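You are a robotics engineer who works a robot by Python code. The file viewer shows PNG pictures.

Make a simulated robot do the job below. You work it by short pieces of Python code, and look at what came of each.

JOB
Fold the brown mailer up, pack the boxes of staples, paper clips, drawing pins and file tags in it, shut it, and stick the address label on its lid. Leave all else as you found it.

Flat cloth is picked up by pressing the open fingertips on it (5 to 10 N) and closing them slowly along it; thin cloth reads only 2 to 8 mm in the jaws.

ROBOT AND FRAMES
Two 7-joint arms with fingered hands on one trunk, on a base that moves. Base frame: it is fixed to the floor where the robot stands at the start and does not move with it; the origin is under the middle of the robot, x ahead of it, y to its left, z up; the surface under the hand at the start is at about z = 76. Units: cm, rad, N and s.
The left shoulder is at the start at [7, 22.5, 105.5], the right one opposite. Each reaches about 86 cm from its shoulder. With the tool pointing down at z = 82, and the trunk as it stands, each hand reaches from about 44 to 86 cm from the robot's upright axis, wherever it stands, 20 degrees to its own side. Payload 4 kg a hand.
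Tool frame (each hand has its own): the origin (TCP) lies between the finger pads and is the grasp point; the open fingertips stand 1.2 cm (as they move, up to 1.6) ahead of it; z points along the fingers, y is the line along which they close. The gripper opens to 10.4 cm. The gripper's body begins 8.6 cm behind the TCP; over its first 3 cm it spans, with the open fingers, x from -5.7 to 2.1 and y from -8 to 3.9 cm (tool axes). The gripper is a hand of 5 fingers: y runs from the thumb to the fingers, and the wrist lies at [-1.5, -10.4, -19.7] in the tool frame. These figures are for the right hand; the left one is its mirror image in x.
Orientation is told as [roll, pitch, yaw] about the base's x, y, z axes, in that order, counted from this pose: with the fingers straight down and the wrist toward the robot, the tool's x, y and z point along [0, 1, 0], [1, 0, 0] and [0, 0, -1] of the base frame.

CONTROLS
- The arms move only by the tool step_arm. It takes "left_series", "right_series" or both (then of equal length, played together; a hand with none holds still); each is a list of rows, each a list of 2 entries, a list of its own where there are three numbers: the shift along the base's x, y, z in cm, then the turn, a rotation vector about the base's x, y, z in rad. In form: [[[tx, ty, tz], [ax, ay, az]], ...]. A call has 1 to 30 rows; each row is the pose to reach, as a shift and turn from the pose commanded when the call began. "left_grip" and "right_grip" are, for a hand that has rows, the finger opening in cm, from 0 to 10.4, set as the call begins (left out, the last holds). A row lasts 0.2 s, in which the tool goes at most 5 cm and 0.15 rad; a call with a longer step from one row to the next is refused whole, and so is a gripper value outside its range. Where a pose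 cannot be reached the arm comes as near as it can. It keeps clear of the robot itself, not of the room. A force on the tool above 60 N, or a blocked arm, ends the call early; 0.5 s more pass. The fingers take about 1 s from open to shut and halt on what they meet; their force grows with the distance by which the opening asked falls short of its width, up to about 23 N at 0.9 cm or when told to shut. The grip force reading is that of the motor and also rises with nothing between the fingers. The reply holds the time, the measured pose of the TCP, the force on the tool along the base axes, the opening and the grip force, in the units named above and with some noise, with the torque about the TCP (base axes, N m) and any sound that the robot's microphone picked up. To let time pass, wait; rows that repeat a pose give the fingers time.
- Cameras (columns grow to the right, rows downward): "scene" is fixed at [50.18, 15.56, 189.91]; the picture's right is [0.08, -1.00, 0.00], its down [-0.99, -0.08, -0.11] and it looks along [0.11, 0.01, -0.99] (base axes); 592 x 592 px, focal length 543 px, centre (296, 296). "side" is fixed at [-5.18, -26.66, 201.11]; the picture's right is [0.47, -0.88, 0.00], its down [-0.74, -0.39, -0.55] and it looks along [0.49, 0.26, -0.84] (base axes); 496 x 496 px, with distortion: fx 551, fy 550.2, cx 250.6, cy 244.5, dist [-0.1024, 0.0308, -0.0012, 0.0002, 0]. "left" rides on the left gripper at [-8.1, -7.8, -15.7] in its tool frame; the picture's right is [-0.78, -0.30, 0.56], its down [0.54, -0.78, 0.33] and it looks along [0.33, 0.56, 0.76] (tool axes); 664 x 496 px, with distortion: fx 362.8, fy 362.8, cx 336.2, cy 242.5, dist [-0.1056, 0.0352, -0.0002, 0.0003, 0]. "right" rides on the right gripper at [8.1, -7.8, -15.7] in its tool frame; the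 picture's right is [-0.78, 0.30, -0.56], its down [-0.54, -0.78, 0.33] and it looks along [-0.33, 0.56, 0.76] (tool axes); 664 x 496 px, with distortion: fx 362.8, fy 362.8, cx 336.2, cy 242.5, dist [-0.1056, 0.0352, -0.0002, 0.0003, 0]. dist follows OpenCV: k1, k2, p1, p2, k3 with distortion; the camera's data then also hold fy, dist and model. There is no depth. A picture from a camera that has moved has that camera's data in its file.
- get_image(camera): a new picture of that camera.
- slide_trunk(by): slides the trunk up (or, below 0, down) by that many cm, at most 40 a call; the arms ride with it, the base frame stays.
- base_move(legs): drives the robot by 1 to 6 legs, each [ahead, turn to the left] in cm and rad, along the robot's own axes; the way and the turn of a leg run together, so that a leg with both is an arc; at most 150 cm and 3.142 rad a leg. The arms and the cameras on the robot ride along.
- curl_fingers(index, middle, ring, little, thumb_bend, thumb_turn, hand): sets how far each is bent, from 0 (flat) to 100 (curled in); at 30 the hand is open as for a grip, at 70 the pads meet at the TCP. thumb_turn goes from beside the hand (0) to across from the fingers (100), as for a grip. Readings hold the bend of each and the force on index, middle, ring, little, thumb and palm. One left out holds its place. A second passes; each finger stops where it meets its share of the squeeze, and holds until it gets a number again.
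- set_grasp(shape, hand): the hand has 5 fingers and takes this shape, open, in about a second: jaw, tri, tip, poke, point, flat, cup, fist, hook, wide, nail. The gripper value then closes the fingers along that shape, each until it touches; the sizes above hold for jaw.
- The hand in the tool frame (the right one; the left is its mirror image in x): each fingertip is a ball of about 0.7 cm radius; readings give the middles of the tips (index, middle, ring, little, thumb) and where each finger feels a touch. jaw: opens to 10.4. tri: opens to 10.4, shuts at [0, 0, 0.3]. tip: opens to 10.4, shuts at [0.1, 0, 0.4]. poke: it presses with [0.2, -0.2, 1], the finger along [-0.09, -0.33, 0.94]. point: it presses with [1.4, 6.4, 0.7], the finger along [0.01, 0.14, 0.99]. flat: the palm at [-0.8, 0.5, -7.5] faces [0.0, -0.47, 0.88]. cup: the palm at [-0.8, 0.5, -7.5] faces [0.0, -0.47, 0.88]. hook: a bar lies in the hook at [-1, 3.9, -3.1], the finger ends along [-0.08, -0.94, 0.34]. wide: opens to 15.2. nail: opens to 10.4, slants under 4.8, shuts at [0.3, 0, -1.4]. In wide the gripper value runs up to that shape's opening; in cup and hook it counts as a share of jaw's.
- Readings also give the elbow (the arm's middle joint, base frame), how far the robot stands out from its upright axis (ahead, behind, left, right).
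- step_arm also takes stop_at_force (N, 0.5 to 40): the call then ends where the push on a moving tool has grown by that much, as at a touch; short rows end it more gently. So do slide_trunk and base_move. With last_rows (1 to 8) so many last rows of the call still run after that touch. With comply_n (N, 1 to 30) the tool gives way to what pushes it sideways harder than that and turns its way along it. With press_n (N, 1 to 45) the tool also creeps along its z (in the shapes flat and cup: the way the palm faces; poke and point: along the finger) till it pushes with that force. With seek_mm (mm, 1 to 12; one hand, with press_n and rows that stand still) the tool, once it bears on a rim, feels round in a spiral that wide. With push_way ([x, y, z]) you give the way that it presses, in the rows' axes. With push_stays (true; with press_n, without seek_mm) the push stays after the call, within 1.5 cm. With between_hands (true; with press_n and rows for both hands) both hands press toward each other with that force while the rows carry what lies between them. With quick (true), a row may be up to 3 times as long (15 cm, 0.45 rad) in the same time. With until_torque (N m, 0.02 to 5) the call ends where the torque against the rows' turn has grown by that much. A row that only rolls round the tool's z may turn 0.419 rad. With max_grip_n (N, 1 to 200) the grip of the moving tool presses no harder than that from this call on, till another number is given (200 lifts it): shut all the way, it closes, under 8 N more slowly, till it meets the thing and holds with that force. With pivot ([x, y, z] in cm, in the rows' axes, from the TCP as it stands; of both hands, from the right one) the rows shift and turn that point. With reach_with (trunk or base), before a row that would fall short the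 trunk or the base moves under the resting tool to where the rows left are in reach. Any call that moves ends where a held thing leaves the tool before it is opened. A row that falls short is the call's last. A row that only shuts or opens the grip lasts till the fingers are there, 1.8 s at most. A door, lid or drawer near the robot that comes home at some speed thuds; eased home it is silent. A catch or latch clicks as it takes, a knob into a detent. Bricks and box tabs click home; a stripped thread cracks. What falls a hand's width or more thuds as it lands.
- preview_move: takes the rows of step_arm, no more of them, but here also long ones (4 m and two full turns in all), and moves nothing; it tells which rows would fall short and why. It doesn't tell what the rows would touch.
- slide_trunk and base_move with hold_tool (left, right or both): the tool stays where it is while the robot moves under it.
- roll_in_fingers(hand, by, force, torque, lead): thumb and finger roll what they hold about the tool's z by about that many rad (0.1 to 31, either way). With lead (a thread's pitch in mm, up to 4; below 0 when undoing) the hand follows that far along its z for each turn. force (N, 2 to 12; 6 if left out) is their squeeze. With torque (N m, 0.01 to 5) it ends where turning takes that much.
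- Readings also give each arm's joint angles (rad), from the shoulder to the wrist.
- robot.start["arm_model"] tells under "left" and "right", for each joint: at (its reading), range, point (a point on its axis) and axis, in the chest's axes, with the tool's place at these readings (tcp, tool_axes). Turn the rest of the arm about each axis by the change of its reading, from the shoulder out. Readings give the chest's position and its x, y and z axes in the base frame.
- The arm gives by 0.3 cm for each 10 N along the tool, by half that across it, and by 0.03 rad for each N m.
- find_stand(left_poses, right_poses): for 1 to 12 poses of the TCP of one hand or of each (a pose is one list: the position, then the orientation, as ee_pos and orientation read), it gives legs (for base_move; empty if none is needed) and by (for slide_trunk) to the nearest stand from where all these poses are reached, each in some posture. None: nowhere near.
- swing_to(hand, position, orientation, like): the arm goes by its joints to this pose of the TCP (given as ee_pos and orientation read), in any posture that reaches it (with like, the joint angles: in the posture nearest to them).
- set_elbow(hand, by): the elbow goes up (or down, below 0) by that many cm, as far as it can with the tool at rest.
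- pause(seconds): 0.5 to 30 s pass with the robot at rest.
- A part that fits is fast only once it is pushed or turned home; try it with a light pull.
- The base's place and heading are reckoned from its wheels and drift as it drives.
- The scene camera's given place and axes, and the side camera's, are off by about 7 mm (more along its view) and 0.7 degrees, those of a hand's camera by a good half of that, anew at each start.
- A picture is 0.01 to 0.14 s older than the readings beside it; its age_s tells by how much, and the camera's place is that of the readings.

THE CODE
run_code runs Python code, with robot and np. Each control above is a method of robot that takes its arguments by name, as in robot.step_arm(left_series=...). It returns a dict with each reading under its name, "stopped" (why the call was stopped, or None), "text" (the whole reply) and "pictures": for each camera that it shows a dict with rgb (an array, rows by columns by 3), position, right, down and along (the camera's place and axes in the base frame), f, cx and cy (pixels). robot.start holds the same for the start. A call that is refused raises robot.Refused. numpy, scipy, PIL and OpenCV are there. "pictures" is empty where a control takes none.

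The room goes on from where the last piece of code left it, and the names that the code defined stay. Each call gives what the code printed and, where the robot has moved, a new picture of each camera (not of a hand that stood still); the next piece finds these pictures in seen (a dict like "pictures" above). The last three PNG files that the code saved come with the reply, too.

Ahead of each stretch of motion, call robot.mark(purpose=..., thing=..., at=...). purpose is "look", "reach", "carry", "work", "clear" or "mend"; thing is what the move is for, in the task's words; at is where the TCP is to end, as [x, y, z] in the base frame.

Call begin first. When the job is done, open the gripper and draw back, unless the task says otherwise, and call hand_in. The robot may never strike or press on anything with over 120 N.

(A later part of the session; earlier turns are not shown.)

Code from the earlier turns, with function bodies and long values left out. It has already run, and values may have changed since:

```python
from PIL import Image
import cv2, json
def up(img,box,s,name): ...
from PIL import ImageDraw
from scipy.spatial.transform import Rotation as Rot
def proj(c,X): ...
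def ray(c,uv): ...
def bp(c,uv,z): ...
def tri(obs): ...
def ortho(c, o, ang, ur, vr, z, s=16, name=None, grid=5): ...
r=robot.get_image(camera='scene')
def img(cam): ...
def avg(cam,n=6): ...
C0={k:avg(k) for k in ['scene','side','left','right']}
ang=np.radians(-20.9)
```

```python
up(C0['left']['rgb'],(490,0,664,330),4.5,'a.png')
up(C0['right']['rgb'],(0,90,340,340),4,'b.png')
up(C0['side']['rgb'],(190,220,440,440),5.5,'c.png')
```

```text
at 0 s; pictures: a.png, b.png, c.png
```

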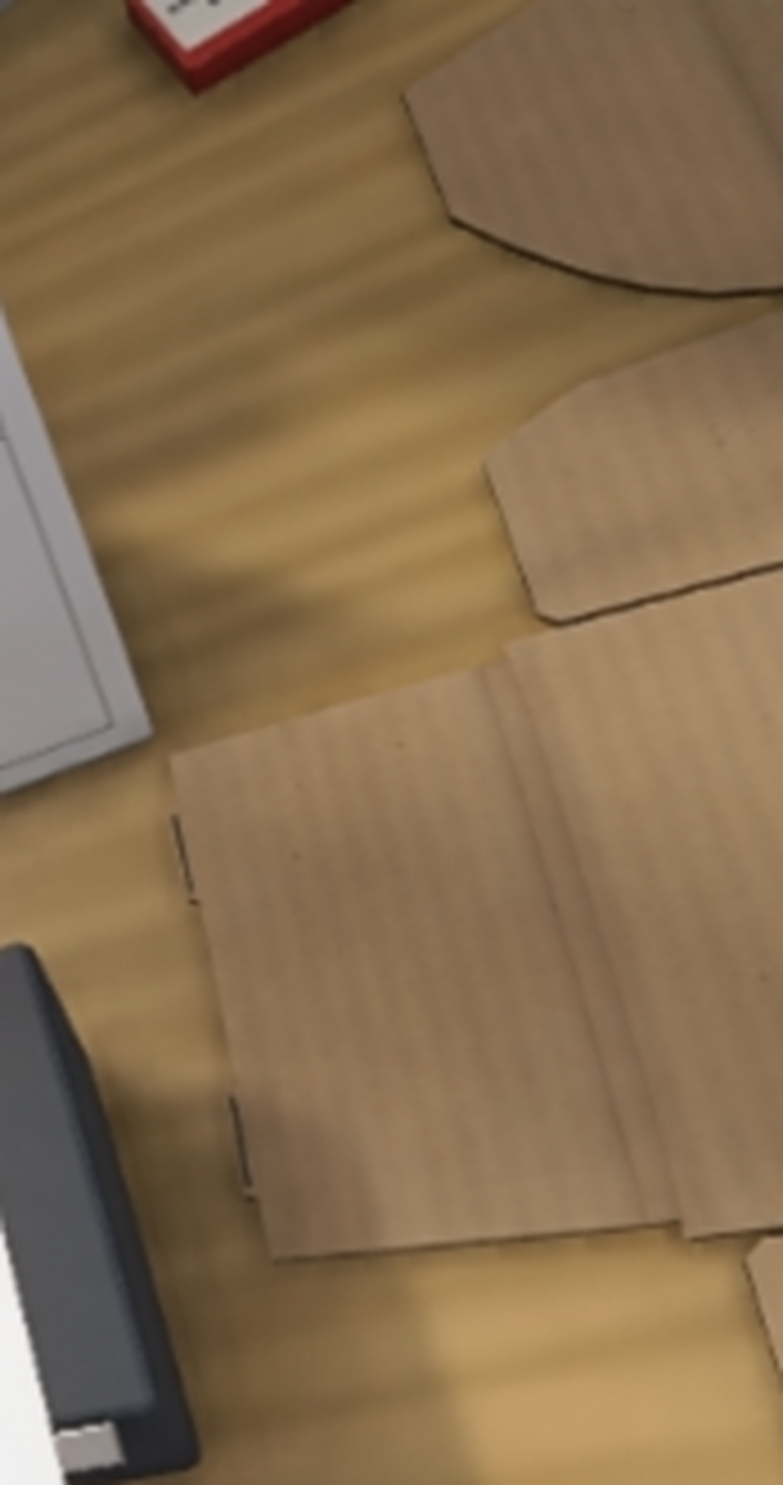

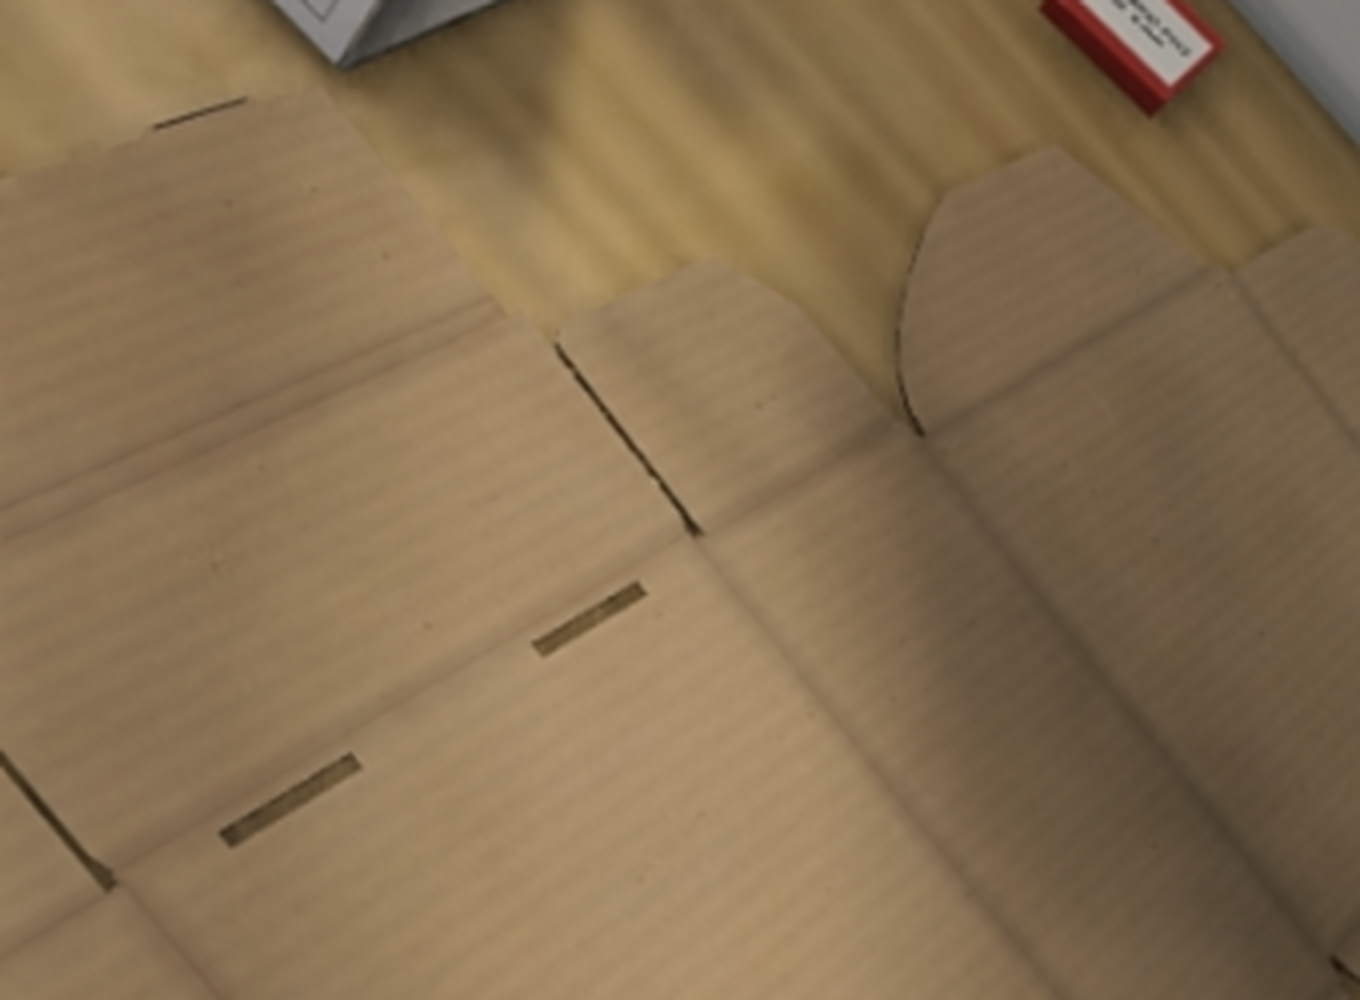

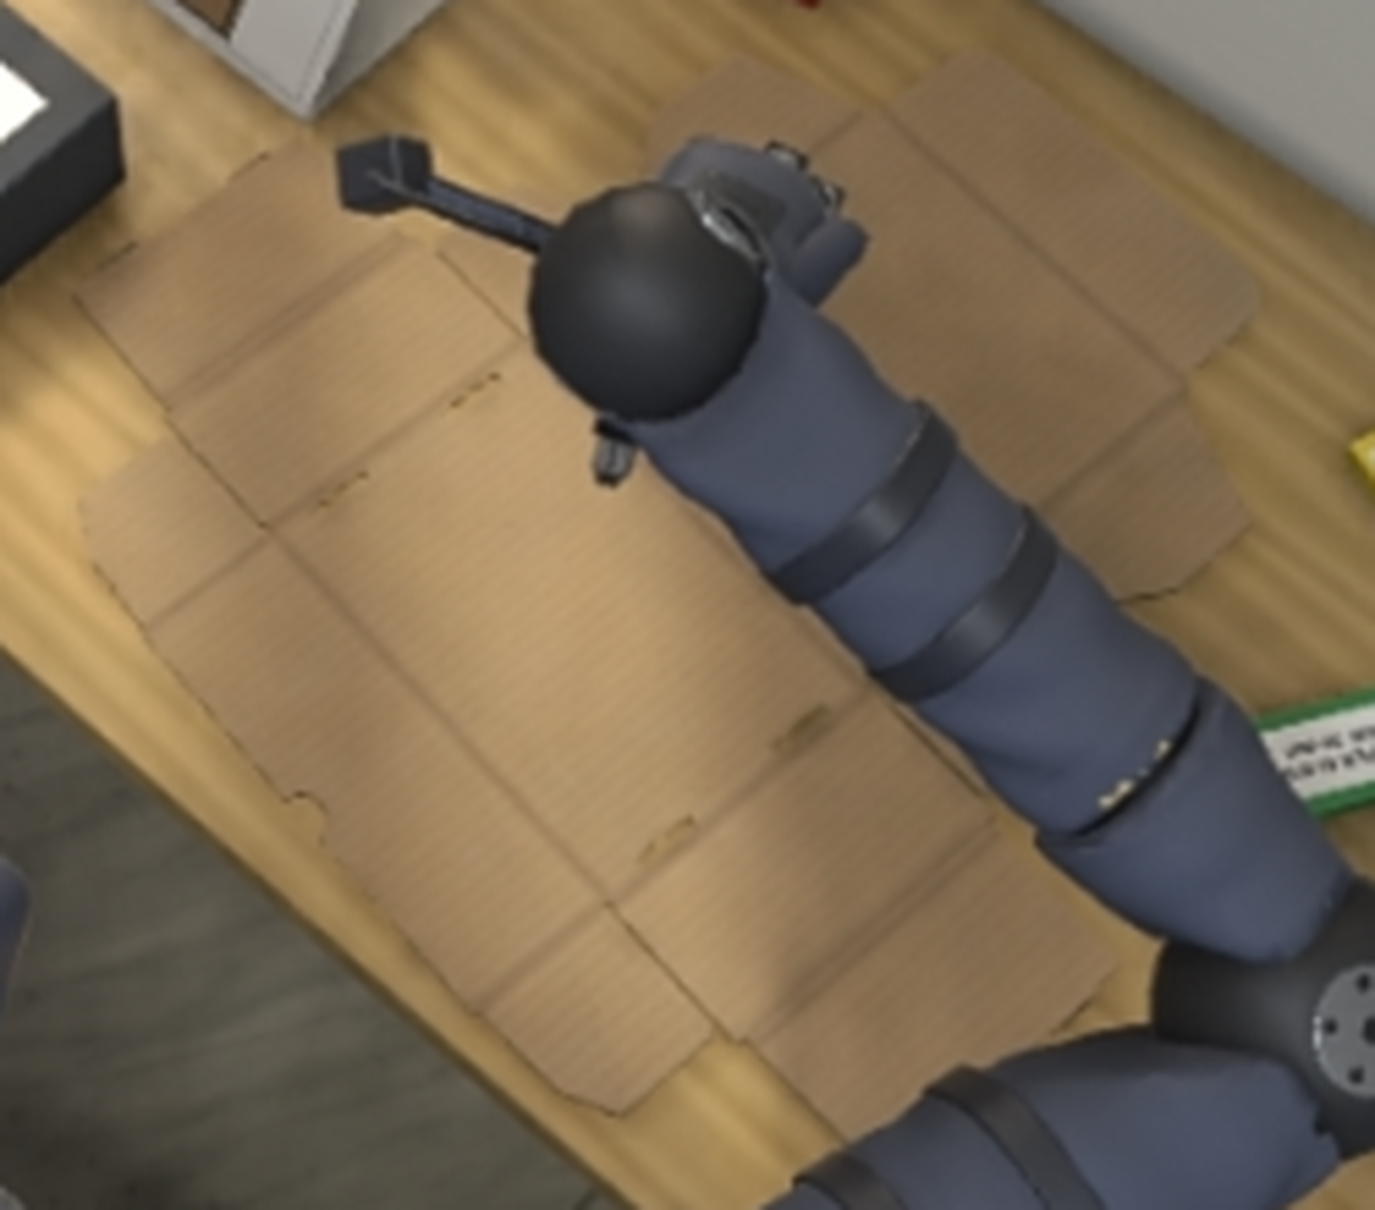

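```python
from scipy.optimize import least_squares
def px(o,s,p): return np.array([o[0]+p[0]/s,o[1]+p[1]/s])
Lp=lambda *p:px((490,0),4.5,p); Rp=lambda *p:px((0,90),4,p); Sp=lambda *p:px((190,220),5.5,p); Tp=lambda *p:px((260,150),4,p)
OBS={
'board':dict(left=Lp(152,738),right=Rp(341,69),side=Sp(308,120),scene=Tp(176,476)),
'IWf':dict(left=Lp(170,756),right=Rp(324,86),side=Sp(303,140),scene=Tp(180,494)),
'IWn':dict(left=Lp(272,1259),side=Sp(76,296),scene=Tp(53,727)),
'OWf':dict(left=Lp(505,646),right=Rp(510,310)),
'BE1':dict(left=Lp(484,464),right=Rp(715,255),scene=Tp(381,462)),
'BE2':dict(left=Lp(585,381),right=Rp(797,303)),
'flapA':dict(left=Lp(403,93),right=Rp(1057,144),side=Sp(742,55),scene=Tp(511,246)),
'flapB':dict(left=Lp(451,215),right=Rp(946,190),scene=Tp(469,326)),
'redNL':dict(left=Lp(197,96),right=Rp(1041,8),scene=Tp(458,148)),
'redNR':dict(right=Rp(1153,116),scene=Tp(562,168)),
'baseFL':dict(right=Rp(700,537),scene=Tp(452,612)),
'baseNL':dict(right=Rp(115,884),scene=Tp(318,878),side=Sp(270,530)),
'lidFL':dict(right=Rp(1225,265),scene=Tp(650,252),side=Sp(872,108)),
'lidFR':dict(scene=Tp(1000,424),side=Sp(1185,388)),
'flapRA':dict(scene=Tp(1091,536),side=Sp(1251,522)),
'FWtopR':dict(scene=Tp(652,1213),side=Sp(480,1014)),
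'FWtopL':dict(scene=Tp(260,1011),side=Sp(149,628)),
'IWRf':dict(scene=Tp(1114,966),side=Sp(1119,962),right=np.array([375.5,473.5])),
'slotNRn':dict(right=np.array([211,476.]),side=Sp(640,862)),
'slotNRf':dict(right=np.array([232.5,449.]),side=Sp(697,819)),
'slotFRn':dict(right=np.array([267.5,411.]),side=Sp(775,750)),
'slotFRf':dict(right=np.array([284,390.]),side=Sp(829,709)),
}
def adj(c,d):
    c=dict(c); R=Rot.from_rotvec(d[3:]).as_matrix()
    c['position']=np.asarray(c['position'])+d[:3]
    for k in('right','down','along'): c[k]=R@np.asarray(c[k])
    return c
cams=['scene','side','left','right']; names=list(OBS)
def res(x):
    r=[];D={k:x[6*i:6*i+6] for i,k in enumerate(cams)}
    cs={k:adj(C0[k],D[k]) for k in cams}
    for k in cams:
        s=1 if k in('scene','side') else .55
        r+=list(D[k][:3]/(.5*s))+list(D[k][3:]/(.008*s))
    for j,n in enumerate(names):
        X=x[24+3*j:27+3*j]
        for k,uv in OBS[n].items(): r+=list((proj(cs[k],X)-uv)/.5)
    return np.array(r)
x0=np.concatenate([np.zeros(24)]+[tri([(C0[k],uv) for k,uv in OBS[n].items()])[0] for n in names])
s=least_squares(res,x0,loss='soft_l1')
for i,k in enumerate(cams): print(k,np.round(s.x[6*i:6*i+6],3))
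for j,n in enumerate(names):
    X=s.x[24+3*j:27+3*j]
    print(n,np.round(X,2),[np.round(proj(adj(C0[k],s.x[6*cams.index(k):6*cams.index(k)+6]),X)-uv,1).tolist() for k,uv in OBS[n].items()])
```

```text
scene [-0.047 -0.312 -0.025 -0.008 -0.     0.001]
side [-0.112  0.113  0.076  0.005 -0.003 -0.002]
left [-0.041 -0.051  0.476 -0.002 -0.003  0.007]
right [ 0.092  0.104 -0.646  0.     0.014 -0.004]
board [68.48 14.07 75.55] [[-0.1, -0.1], [-0.0, -0.0], [0.2, 0.7], [-0.2, 0.0]]
IWf [67.66 13.99 75.59] [[0.3, -0.2], [-0.1, 0.3], [-0.1, -0.7], [-1.1, -0.6]]
IWn [54.7  19.42 75.27] [[-0.0, 0.2], [0.2, -0.3], [0.2, -0.1]]
OWf [64.9   6.48 75.9 ] [[0.3, 0.8], [0.3, -0.7]]
BE1 [70.2   3.26 75.43] [[-0.1, -0.9], [-0.4, 0.9], [-0.3, -0.3]]
BE2 [70.22  0.51 75.94] [[0.0, 0.0], [0.0, -0.0]]
flapA [82.52 -3.2  75.4 ] [[0.0, 0.1], [0.0, -0.0], [-0.6, -0.2], [0.8, -0.1]]
flapB [77.59 -1.08 75.56] [[-0.5, -0.0], [0.1, 0.1], [0.2, 1.3]]
redNL [87.7   0.12 75.35] [[-0.1, -0.1], [-0.1, 0.0], [0.2, 0.0]]
redNR [87.16 -5.57 74.98] [[0.1, 0.0], [-0.2, 0.0]]
baseFL [62.43 -1.1  74.96] [[0.2, 0.0], [-0.3, 0.1]]
baseNL [47.74  4.99 75.5 ] [[-0.0, -0.3], [0.0, 0.9], [0.2, 0.5]]
lidFL [ 82.74 -10.64  75.33] [[-0.5, -0.2], [0.3, 0.2], [0.7, -0.1]]
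lidFR [ 74.93 -29.96  74.9 ] [[-0.1, 0.1], [0.2, -0.1]]
flapRA [ 69.24 -34.97  75.25] [[0.2, -0.1], [-0.3, 0.1]]
FWtopR [ 32.15 -13.45  75.  ] [[0.0, -0.0], [-0.0, 0.0]]
FWtopL [40.89  7.54 75.72] [[0.0, -0.0], [-0.1, 0.0]]
IWRf [ 46.78 -36.85  75.19] [[-0.1, -0.8], [0.4, -0.4], [-0.2, 0.6]]
slotNRn [ 41.11 -16.68  75.81] [[-0.0, 0.0], [0.0, -0.0]]
slotNRf [ 43.98 -17.81  75.47] [[0.2, -0.1], [-1.1, 0.2]]
slotFRn [ 48.66 -19.81  75.65] [[-0.1, 0.0], [0.2, -0.1]]
slotFRf [ 51.53 -21.01  75.18] [[0.2, -0.1], [-0.7, 0.4]]
at 0 s; pictures: none, as the robot has not moved
```

```python
BA=s.x.copy()
up(C0['right']['rgb'],(260,140,560,460),4,'a.png')
up(C0['left']['rgb'],(150,160,420,460),4,'b.png')
up(C0['side']['rgb'],(60,140,180,240),10,'c.png')
print(robot.start['text'][:300])
print([m for m in dir(robot) if not m.startswith('__')])
```

```text
time_s: 0.0
left_ee_pos: [51.4, 30.78, 101.74]
left_orientation: [-0.001, -0.002, 0.002]
left_ft_force: [0.1, 0.4, -0.3]
left_wrist_torque: [-0.02, -0.01, 0.02]
left_width: 10.37
left_grip_force: 0.2
left_shape: jaw
left_bend: [30.0, 30.0, 30.0, 30.0, 30.0, 97.0]
left_finger forces: [0.0, 0.0, 0.1, 
['Refused', '_answer', '_n', 'start']
at 0 s; pictures: a.png, b.png, c.png
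```

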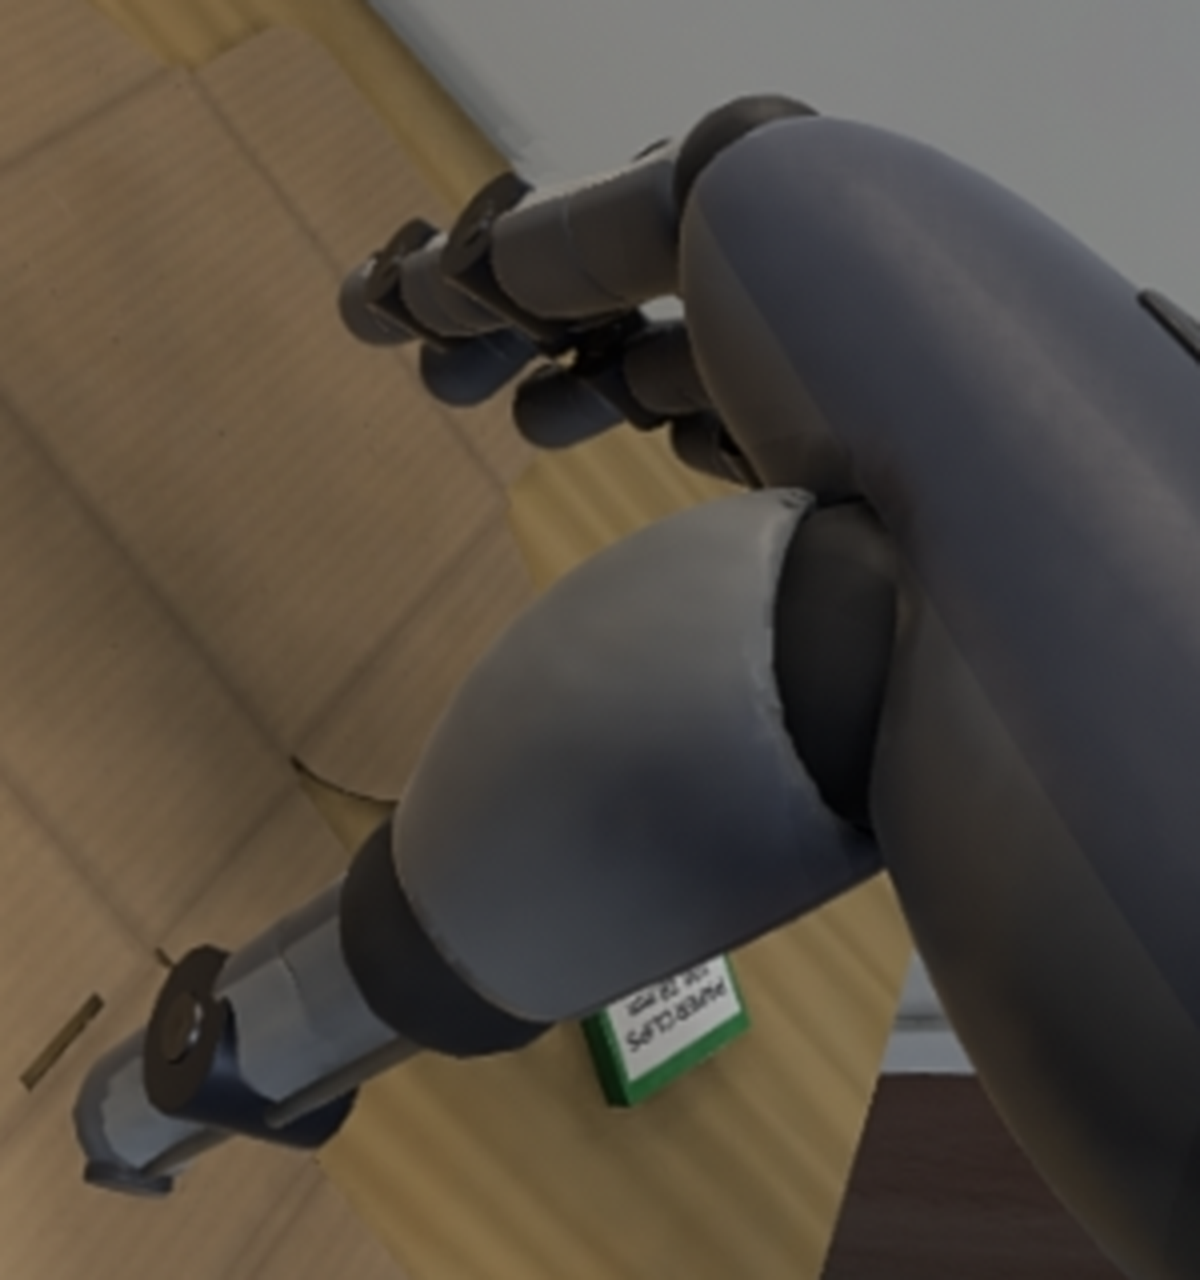

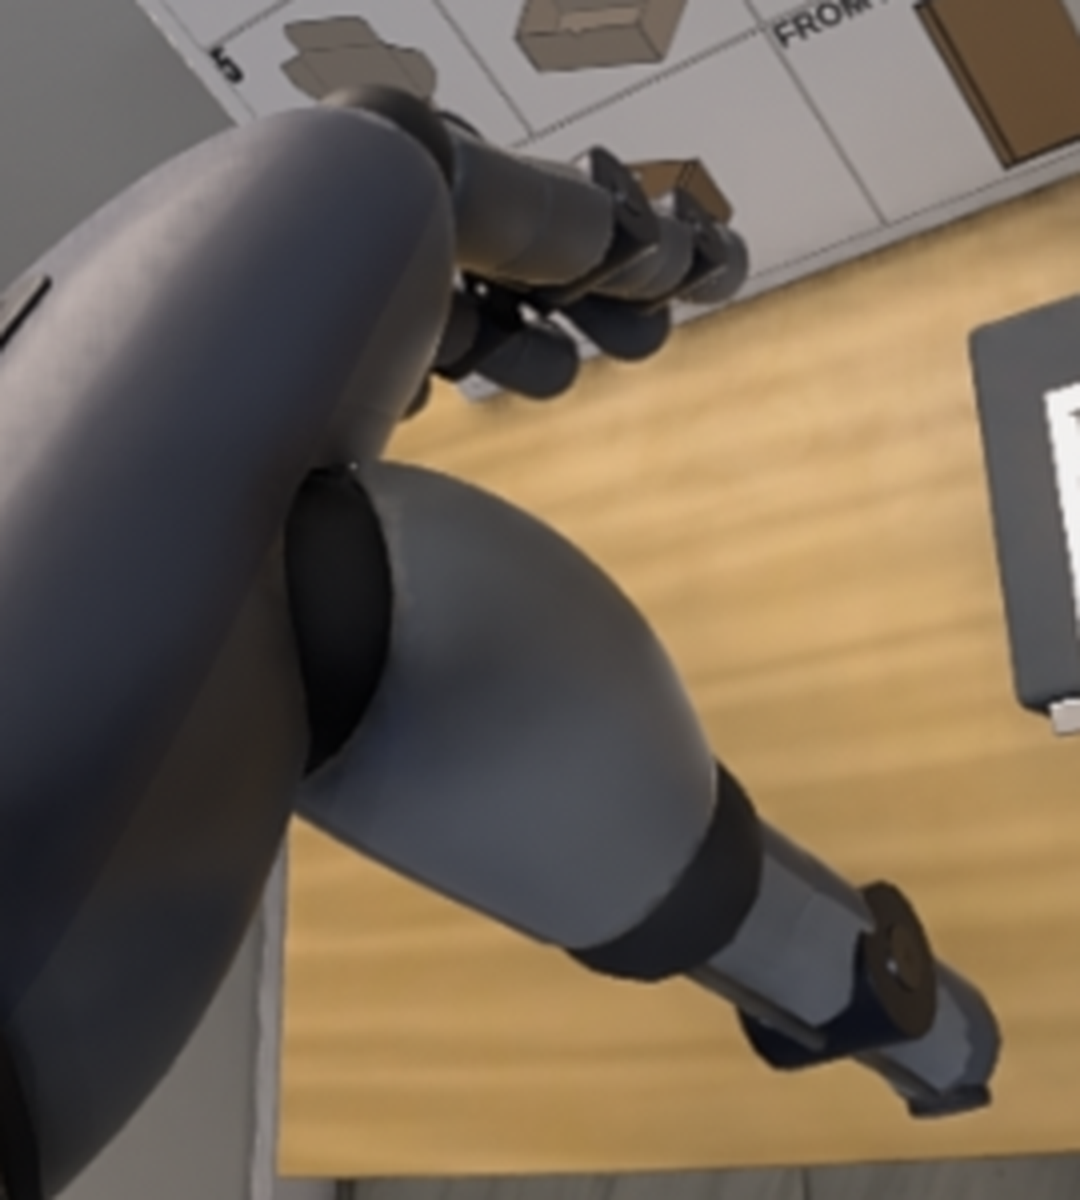

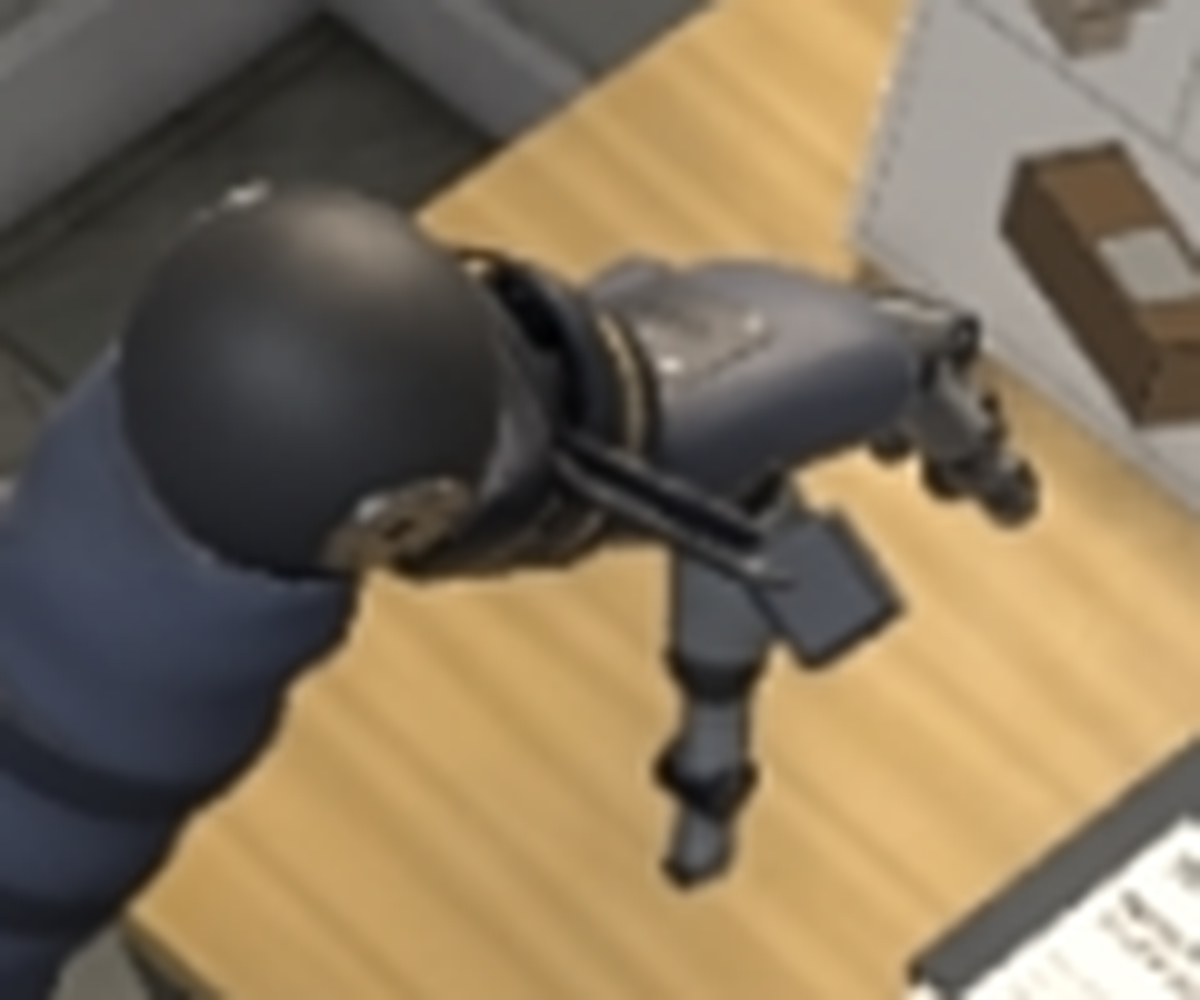

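```python
lib = r'''
import numpy as np, cv2
from scipy.spatial.transform import Rotation as Rot, Slerp
from scipy.optimize import least_squares
R0=np.array([[0,1,0],[1,0,0],[0,0,-1.]]).T
def Rz(a): return Rot.from_euler('z',a,degrees=True).as_matrix()
def Ry(a): return Rot.from_euler('y',a,degrees=True).as_matrix()
def Rx(a): return Rot.from_euler('x',a,degrees=True).as_matrix()
def o2R(o): return Rot.from_euler('xyz',o).as_matrix()@R0
def R2o(R): return Rot.from_matrix(R@R0.T).as_euler('xyz')
AM=robot.start['arm_model']
_AM={h:{k:np.array(v,float) for k,v in AM[h].items()} for h in AM}
def _rot(a,t):
    K=np.array([[0,-a[2],a[1]],[a[2],0,-a[0]],[-a[1],a[0],0]]); return np.eye(3)+np.sin(t)*K+(1-np.cos(t))*K@K
def fk(h,q):
    m=_AM[h]; R=np.eye(3); t=np.zeros(3); pts=[];axs=[]
    for i in range(7):
        a=m['axis'][i]/np.linalg.norm(m['axis'][i]); p=m['point'][i]
        pts.append(R@p+t); axs.append(R@a)
        Ri=_rot(a,q[i]-m['at'][i]); t=R@(p-Ri@p)+t; R=R@Ri
    return R@m['tcp']+t, R@m['tool_axes'].T, np.array(pts), np.array(axs)
def ik(h,p,R,q0,iters=80,mid=0.02):
    m=_AM[h]; lo,hi=m['range'][:,0]+.02,m['range'][:,1]-.02; q=np.clip(np.array(q0,float),lo,hi)
    for it in range(iters):
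        pp,RR,pts,axs=fk(h,q)
        e=np.r_[(p-pp)/20,Rot.from_matrix(R@RR.T).as_rotvec()]
        if np.linalg.norm(e)<1e-3 and it>10: break
        J=np.vstack([np.cross(axs,pp-pts).T/20,axs.T])
        fr=np.ones(7)
        for k in range(2):
            Jf=J*fr; Jp=Jf.T@np.linalg.inv(Jf@Jf.T+.002*np.eye(6))
            g=-mid*((q-(lo+hi)/2)/((hi-lo)/2))**5*10*fr
            dq=Jp@e+((np.eye(7)-Jp@Jf)@g if it<iters-10 else 0)
            bad=((q<=lo)&(dq<0))|((q>=hi)&(dq>0))
            if not bad.any(): break
            fr[bad]=0
        n=np.abs(dq).max(); dq=dq*min(1,.3/max(n,1e-9)); q=np.clip(q+dq,lo,hi)
    pp,RR,pts,axs=fk(h,q)
    return q,np.linalg.norm(p-pp),np.linalg.norm(Rot.from_matrix(R@RR.T).as_rotvec()),pts
'''
open('lib1.py','w').write(lib); exec(lib)
for h in('left','right'):
    p,R,pts,axs=fk(h,robot.start[h+'_joint angles']); print(h,p,np.round(pts,1),[np.round(np.linalg.norm(pts[i]-pts[j]),1) for i,j in((1,3),(3,5))])
CB={k:adj(C0[k],BA[6*i:6*i+6]) for i,k in enumerate(cams)}
# room features
for nm,uv in dict(corner=(92,141),leftwall=(0,198),backwall=(140,170)).items(): print(nm,bp(CB['side'],uv,0))
print('board top R',tri([(CB['scene'],(337.5,160)),(CB['side'],(286,145))]))
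print('board top L',tri([(CB['scene'],(102.3,79)),(CB['side'],(170,71)),(CB['left'],(143,108))]))
print('board bot L',bp(CB['scene'],(118,204.5),75.5))
print('plate far R',bp(CB['right'],(206,57),75.5))
for uv in[(19,320),(123,60),(575,515)]: print('table',bp(CB['scene'],uv,75.3))
print('label',tri([(CB['scene'],(217,291)),(CB['left'],(412,258))]),tri([(CB['scene'],(235.5,358)),(CB['left'],(510,354))]))
```

```text
left [51.52272376 30.76167977 -3.67658626] [[ 7.  15.5  0. ]
 [ 7.  22.5  0. ]
 [12.8 30.  -2.8]
 [27.8 46.9 -7.9]
 [33.1 43.1 -0.2]
 [41.1 32.3 16.1]
 [44.4 32.3 11.7]] [np.float64(33.1), np.float64(31.1)]
right [ 52.08672981 -11.11835624  -5.01116646] [[  7.  -15.5   0. ]
 [  7.  -22.5   0. ]
 [ 15.1 -28.2   0.2]
 [ 35.  -40.    1.6]
 [ 38.4 -31.6   6. ]
 [ 41.6 -12.6  14.7]
 [ 45.  -12.6  10.3]] [np.float64(33.1), np.float64(31.1)]
corner [131.29614648 137.17440955   0.        ]
leftwall [ 80.86027494 154.27923728   0.        ]
backwall [126.33578728 104.07509654   0.        ]
board top R (array([ 82.87937858,  10.25288172, 102.36784185]), [array([-0.5,  0.4]), array([ 0.5, -0.2])])
board top L (array([ 93.97262543,  50.9829574 , 101.95314384]), [array([-0.2,  0.4]), array([1.3, 0. ]), array([-1.5,  1.4])])
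board bot L [79.30851984 55.02683606 75.5       ]
plate far R [86.50303329  8.89260183 75.5       ]
table [52.93751141 72.96659956 75.3       ]
table [112.14315449  57.72943766  75.3       ]
table [ 22.31043485 -45.02482653  75.3       ]
label (array([61.58642971, 30.5792033 , 83.05825358]), [array([ 1.8, -0.2]), array([-2.7,  2. ])]) (array([48.69539203, 26.17716059, 82.68799019]), [array([-0.2, -0. ]), array([ 0.4, -0.1])])
at 0 s; pictures: none, as the robot has not moved
```

```python
def toolcam(h):
    s=1 if h=='right' else -1
    c=dict(C0[h]); p=np.array(robot.start[h+'_ee_pos']);R=o2R(robot.start[h+'_orientation'])
    c['position']=R.T@(np.asarray(c['position'])-p)
    for k in('right','down','along'): c[k]=R.T@np.asarray(c[k])
    return c
TC={h:toolcam(h) for h in('left','right')}
def onx(c,uv,x):
    d=ray(c,uv);p=c['position'];return p+d*(x-p[0])/d[0]
A=lambda *p:px((260,140),4,p)
for n,uv,x in[('MCP',A(750,165),.9),('PIP',A(510,255),.8),('DIP',A(425,275),.7),('tip',A(382,300),.6),('tIP',A(250,1045),0),('tMCP',A(455,930),0),('tCMC',A(810,660),0),('ttip',A(130,1110),0),('tnail',A(125,1182),0)]:
    print(n,np.round(onx(TC['right'],uv,x),1))
for h in TC: print(h,np.round(proj(TC[h],np.array(robot.start[h+'_fingertips'])),1).tolist())
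print(A(382,300),A(130,1110),px((150,160),4,(705,262)),px((150,160),4,(950,1045)))
```

```text
MCP [ 0.9  3.8 -7.9]
PIP [ 0.8  5.  -3.6]
DIP [ 0.7  6.  -1.3]
tip [0.6 6.2 0. ]
tIP [ 0.  -4.9 -1.9]
tMCP [ 0.  -3.8 -4.9]
tCMC [ 0.  -1.8 -8.6]
ttip [ 0.  -5.7  0.2]
tnail [ 0.  -6.5 -0.2]
left [[319.0, 222.9], [299.0, 237.2], [275.5, 248.2], [240.0, 254.5], [378.7, 425.4]]
right [[351.5, 221.6], [370.2, 236.6], [393.9, 248.1], [431.7, 255.1], [292.9, 421.7]]
[355.5 215. ] [292.5 417.5] [326.25 225.5 ] [387.5  421.25]
at 0 s; pictures: none, as the robot has not moved
```

```python
lib2=r'''
class Box: pass
B=Box(); B.o=np.array([50.9,-9.0,75.45]); B.a=-22.2
def W(p): return B.o+np.asarray(p,float)@Rz(B.a).T
def Bf(p): return (np.asarray(p,float)-B.o)@Rz(B.a)
D=dict(hu=7.75,hv=11.75,H=7.75,wv=11.35,ear=7.3,earH=7.0,br=.7,inn=7.6,lid=14.9,lv=10.5,fl=6.9,tk=7.0)
def panels(A={}):
    g=lambda k:A.get(k,0.); P={}; hu,hv,H,wv=D['hu'],D['hv'],D['H'],D['wv']
    P['base']=np.array([[-hu,-hv,0],[hu,-hv,0],[hu,hv,0],[-hu,hv,0.]])
    Z=np.array([0,0,1.]);V=np.array([0,1.,0]);U=np.array([1.,0,0])
    def dirn(e,n,a):
        a=np.radians(a); return e*np.cos(a)+n*np.sin(a), -e*np.sin(a)+n*np.cos(a)
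    for nm,s in(('F',-1),('B',1)):
        e,n=dirn(s*U,Z,g(nm)); o=s*hu*U
        P[nm]=np.array([o-wv*V,o+wv*V,o+wv*V+H*e,o-wv*V+H*e])
        for sn,t in(('L',1),('R',-1)):
            e2,n2=dirn(t*V,n,g(nm+sn)); o2=o+t*wv*V
            P[nm+sn]=np.array([o2+a*e2+b*e for a,b in[(0,.25),(D['ear']-.4,.25),(D['ear'],.65),(D['ear'],5.9),(4.9,7.25),(0,7.25)]])
        if nm=='B':
            o3=o+H*e; e3,n3=dirn(e,n,g('lid')); lv=D['lv']; Ld=D['lid']
            P['lid']=np.array([o3-lv*V,o3+lv*V,o3+lv*V+Ld*e3,o3-lv*V+Ld*e3])
            for sn,t in(('L',1),('R',-1)):
                e4,n4=dirn(t*V,n3,g('f'+sn)); o4=o3+t*lv*V
                P['f'+sn]=np.array([o4+a*e4+b*e3 for a,b in[(0,.25),(1.3,.6),(3.3,2.1),(5.2,4.2),(D['fl'],7.1),(D['fl'],11.9),(0,14.3)]])
            e5,n5=dirn(e3,n3,g('tk')); o5=o3+Ld*e3
            P['tk']=np.array([o5+a*V+b*e5 for a,b in[(-10.1,0),(-10.1,5.5),(-9.5,6.6),(-8.5,7),(8.5,7),(9.5,6.6),(10.1,5.5),(10.1,0)]])
    for sn,t in(('L',1),('R',-1)):
        e,n=dirn(t*V,Z,g(sn)); o=t*hv*V
        P[sn]=np.array([o-hu*U,o+hu*U,o+hu*U+H*e,o-hu*U+H*e])
        o=o+H*e; e,n=dirn(e,n,g(sn+'i')/2); o=o+D['br']*e; e,n=dirn(e,n,g(sn+'i')/2)
        P[sn+'i']=np.array([o-7.3*U,o+7.3*U,o+7.1*U+D['inn']*e,o-7.1*U+D['inn']*e])
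    return P
def overlay(c,A={},name=None,s=2,box=None,extra=[],col=(0,255,255),pan=True):
    rgb=np.asarray(c['rgb']); box=box or (0,0,rgb.shape[1],rgb.shape[0]); x0,y0,x1,y1=box
    im=Image.fromarray(rgb[y0:y1,x0:x1]).resize((int((x1-x0)*s),int((y1-y0)*s)),Image.LANCZOS); d=ImageDraw.Draw(im)
    polys=[W(np.vstack([p,p[:1]])) for p in panels(A).values()] if pan else []
    for p in polys+[np.asarray(e,float) for e in extra]:
        if len(p)==1:
            uv=(proj(c,p)[0]-[x0,y0])*s; d.ellipse([uv[0]-4,uv[1]-4,uv[0]+4,uv[1]+4],outline=(255,0,0)); continue
        q=np.vstack([np.linspace(p[i],p[i+1],8) for i in range(len(p)-1)])
        dd=q-c['position']; ok=(dd@c['along'])>0.55*np.linalg.norm(dd,axis=1)
        uv=(proj(c,q)-[x0,y0])*s
        for i in range(len(q)-1):
            if ok[i] and ok[i+1]: d.line([*uv[i],*uv[i+1]],fill=col)
    if name: im.save(name)
    return im
'''
exec(lib2)
overlay(CB['right'],{},'a.png',2.2,(0,60,480,496))
overlay(CB['scene'],{},'b.png',4,(260,170,560,480))
```

```text
at 0 s; pictures: a.png, b.png
```

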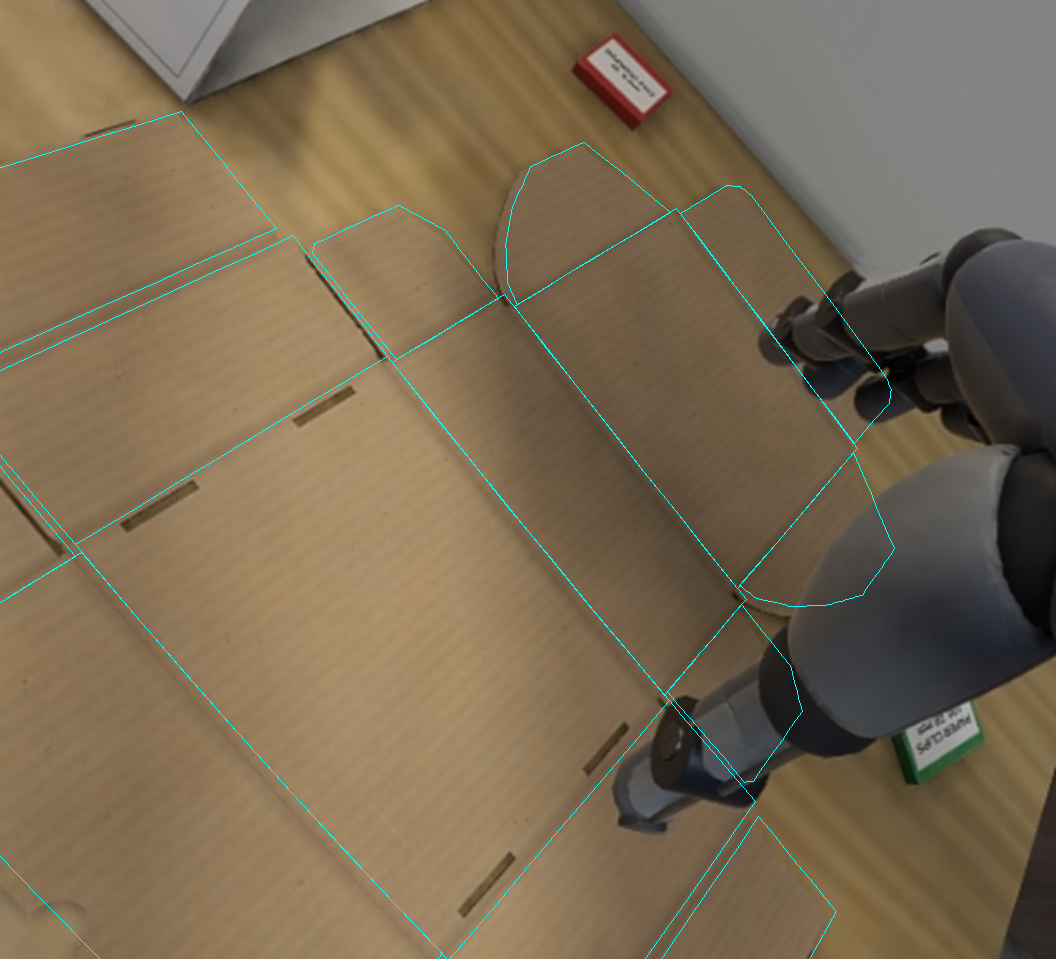

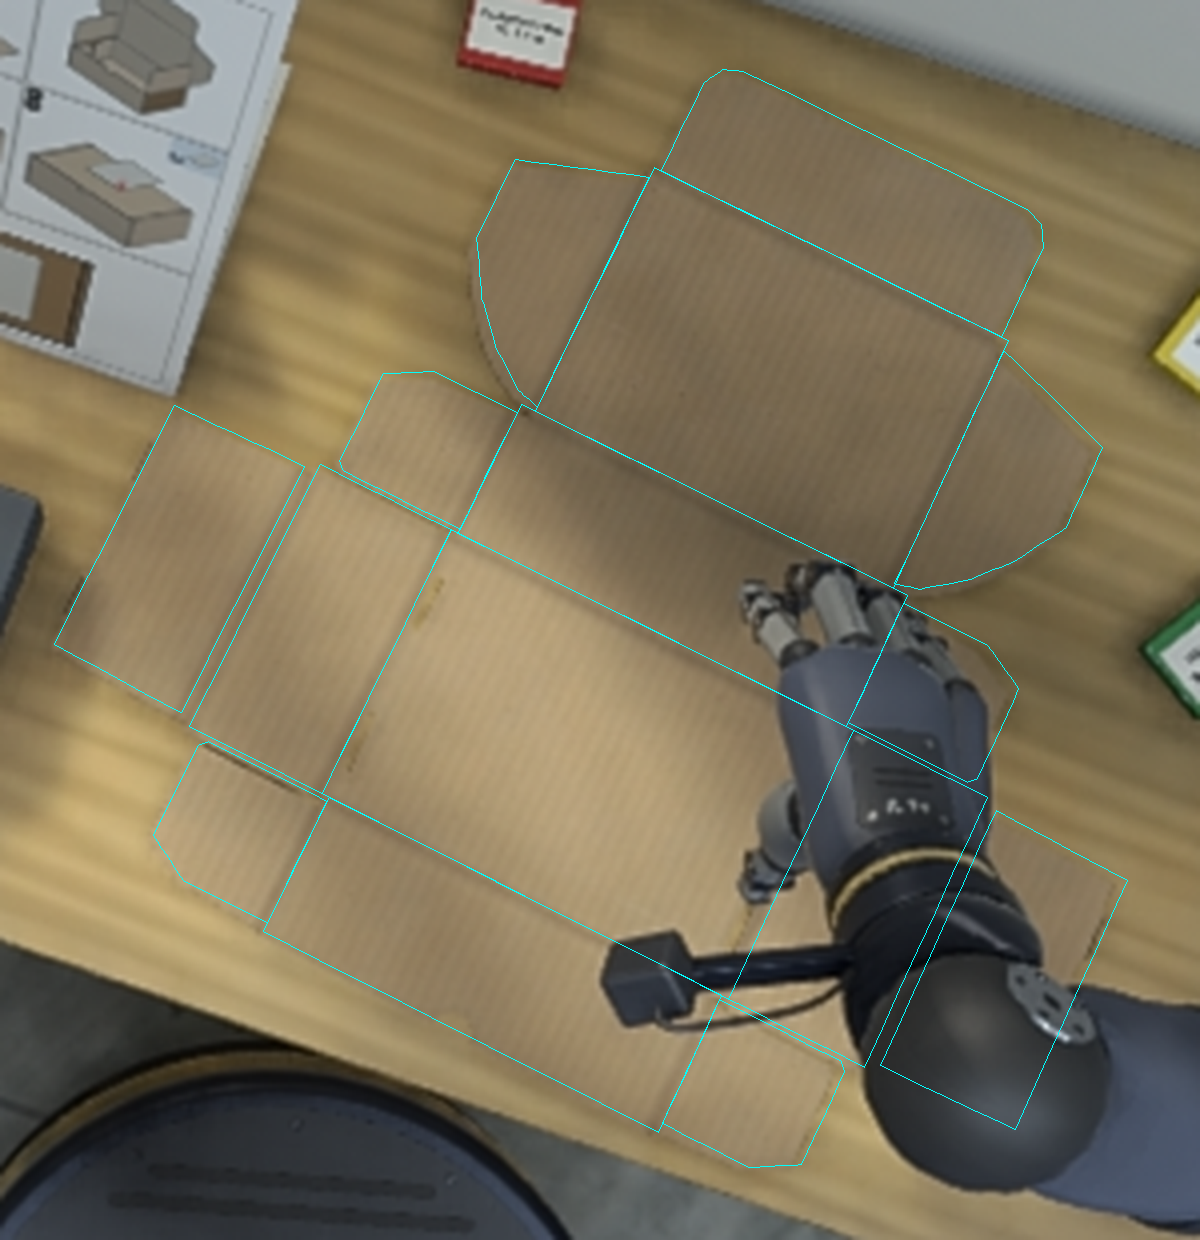

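```python
B.o=W([-.25,.2,0]); D.update(hu=7.7,hv=11.7,H=7.7,wv=11.3,ear=7.2,inn=7.5,lid=14.8,lv=10.45)
def RB(yaw=0,tilt=0,roll=0):
    # tilt>0: fingers point forward (along tool y heading); roll: about heading
    return Rz(B.a+yaw)@Ry(-tilt)@Rx(roll)@R0
cand=[((-14,-4,1.5),10,20),((-2,-4,5),10,-10),((2,-5,1),45,0),((-6,-18,1.5),0,20),((0,-26,1.5),90,20),((0,-11.5,3),90,0),((11,-17,1.5),90,20),((22,-16,1.5),90,20),((0,-3,10),90,0),((-7,-4,22),20,20)]
def test(stand,zt,verbose=False):
    out=[]
    for h,sg in(('right',1),('left',-1)):
        for p,yaw,tilt in cand:
            pw=W([p[0],p[1]*sg,p[2]]);R=RB(yaw*sg,tilt)
            Rs=Rz(stand[2]); pc=Rs.T@(pw-[stand[0],stand[1],zt])
            q,ep,er,pts=ik(h,pc,Rs.T@R,robot.start[h+'_joint angles'])
            m=_AM[h]['range']; mar=np.minimum(q-m[:,0],m[:,1]-q).min()
            out.append(round(mar,2) if ep<.2 and er<.01 else -1)
            if verbose: print(h,p,yaw,tilt,np.round(q,2),round(ep,1),round(er,2),'elbow',np.round(Bf(Rs@pts[3]+[stand[0],stand[1],zt])),'wrist(chest)',np.round(pts[5]))
    return out
for stand in[(0,0,0),(-10,0,0),(-8,0,-10),(-8,0,-20),(-4,13,-22)]:
    for zt in(105.5,115,125,135):
        print(stand,zt,[float(x) for x in test(stand,zt)])
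```

```text
(0, 0, 0) 105.5 [0.06, 0.41, 0.44, -1.0, 0.32, -1.0, -1.0, 0.04, -1.0, -1.0, 0.09, 0.46, 0.66, 0.34, 0.17, 0.43, -1.0, -1.0, 0.45, 0.26]
(0, 0, 0) 115 [0.07, 0.48, 0.31, -1.0, -1.0, -1.0, 0.05, 0.13, -1.0, -1.0, 0.3, 0.58, 0.64, 0.53, -1.0, 0.53, -1.0, -1.0, 0.53, 0.23]
(0, 0, 0) 125 [-1.0, 0.28, 0.12, -1.0, 0.11, -1.0, 0.14, -1.0, -1.0, 0.07, 0.6, 0.6, 0.57, 0.8, -1.0, 0.51, -1.0, -1.0, 0.49, 0.32]
(0, 0, 0) 135 [-1.0, 0.14, 0.02, -1.0, 0.24, 0.03, -1.0, -1.0, 0.02, -1.0, 0.71, 0.51, 0.41, 0.74, -1.0, -1.0, -1.0, -1.0, 0.37, 0.51]
(-10, 0, 0) 105.5 [0.22, 0.56, 0.54, 0.02, -1.0, -1.0, 0.04, -1.0, -1.0, 0.3, 0.38, 0.53, 0.49, 0.7, -1.0, -1.0, -1.0, -1.0, 0.27, 0.6]
(-10, 0, 0) 115 [0.08, 0.57, 0.56, -1.0, 0.02, -1.0, 0.12, -1.0, -1.0, 0.24, 0.56, 0.51, 0.43, 0.87, -1.0, -1.0, -1.0, -1.0, 0.2, 0.58]
(-10, 0, 0) 125 [0.02, 0.43, 0.44, -1.0, 0.16, -1.0, -1.0, -1.0, -1.0, 0.03, 0.79, 0.44, 0.09, 0.8, -1.0, -1.0, -1.0, -1.0, -1.0, 0.66]
(-10, 0, 0) 135 [-1.0, 0.34, 0.45, -1.0, 0.23, 0.02, -1.0, -1.0, -1.0, -1.0, 0.65, 0.28, -1.0, 0.65, -1.0, -1.0, -1.0, -1.0, -1.0, 0.78]
(-8, 0, -10) 105.5 [0.24, 0.6, 0.52, 0.04, -1.0, -1.0, 0.07, -1.0, -1.0, 0.38, 0.18, 0.49, 0.77, 0.48, -1.0, 0.38, -1.0, -1.0, 0.39, 0.37]
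(-8, 0, -10) 115 [0.08, 0.6, 0.56, 0.02, 0.03, -1.0, 0.09, -1.0, -1.0, 0.26, 0.38, 0.63, 0.74, 0.66, -1.0, 0.49, -1.0, -1.0, 0.49, 0.35]
(-8, 0, -10) 125 [0.02, 0.46, 0.52, -1.0, 0.12, -1.0, -1.0, -1.0, -1.0, 0.04, 0.67, 0.7, 0.64, 0.93, -1.0, 0.09, -1.0, -1.0, 0.57, 0.43]
(-8, 0, -10) 135 [-1.0, 0.38, 0.48, -1.0, -1.0, -1.0, -1.0, -1.0, -1.0, 0.02, 0.74, 0.6, -1.0, 0.8, -1.0, -1.0, -1.0, -1.0, -1.0, 0.61]
(-8, 0, -20) 105.5 [0.2, 0.51, 0.4, 0.06, 0.03, -1.0, 0.08, -1.0, -1.0, 0.52, 0.06, 0.45, 0.76, 0.36, 0.09, 0.39, -1.0, -1.0, 0.39, 0.23]
(-8, 0, -20) 115 [0.07, 0.48, 0.42, 0.02, 0.06, -1.0, -1.0, -1.0, -1.0, 0.28, 0.27, 0.6, 0.93, 0.54, -1.0, 0.5, -1.0, -1.0, 0.49, 0.21]
(-8, 0, -20) 125 [0.02, 0.42, 0.36, -1.0, 0.08, -1.0, -1.0, -1.0, -1.0, 0.06, 0.57, 0.81, 0.88, 0.82, -1.0, 0.62, -1.0, -1.0, 0.62, 0.3]
(-8, 0, -20) 135 [-1.0, 0.28, -1.0, -1.0, -1.0, -1.0, -1.0, -1.0, -1.0, 0.02, 0.8, 0.8, 0.68, 0.88, -1.0, -1.0, -1.0, -1.0, 0.71, 0.49]
(-4, 13, -22) 105.5 [0.02, 0.69, 0.13, -1.0, -1.0, -1.0, -1.0, -1.0, -1.0, 0.32, 0.19, 0.41, 0.78, 0.31, 0.34, 0.5, -1.0, -1.0, 0.49, 0.31]
(-4, 13, -22) 115 [-1.0, 0.63, 0.14, -1.0, 0.02, -1.0, -1.0, -1.0, -1.0, 0.23, 0.39, 0.54, 0.77, 0.49, 0.39, 0.62, -1.0, -1.0, 0.6, 0.29]
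(-4, 13, -22) 125 [-1.0, 0.49, 0.17, -1.0, -1.0, -1.0, -1.0, -1.0, -1.0, -1.0, 0.67, 0.67, 0.69, 0.77, -1.0, 0.71, -1.0, -1.0, 0.64, 0.37]
(-4, 13, -22) 135 [-1.0, 0.42, -1.0, -1.0, -1.0, -1.0, -1.0, -1.0, -1.0, -1.0, 0.67, 0.57, 0.52, 0.73, -1.0, -1.0, -1.0, -1.0, 0.51, 0.56]
at 0 s; pictures: none, as the robot has not moved
```

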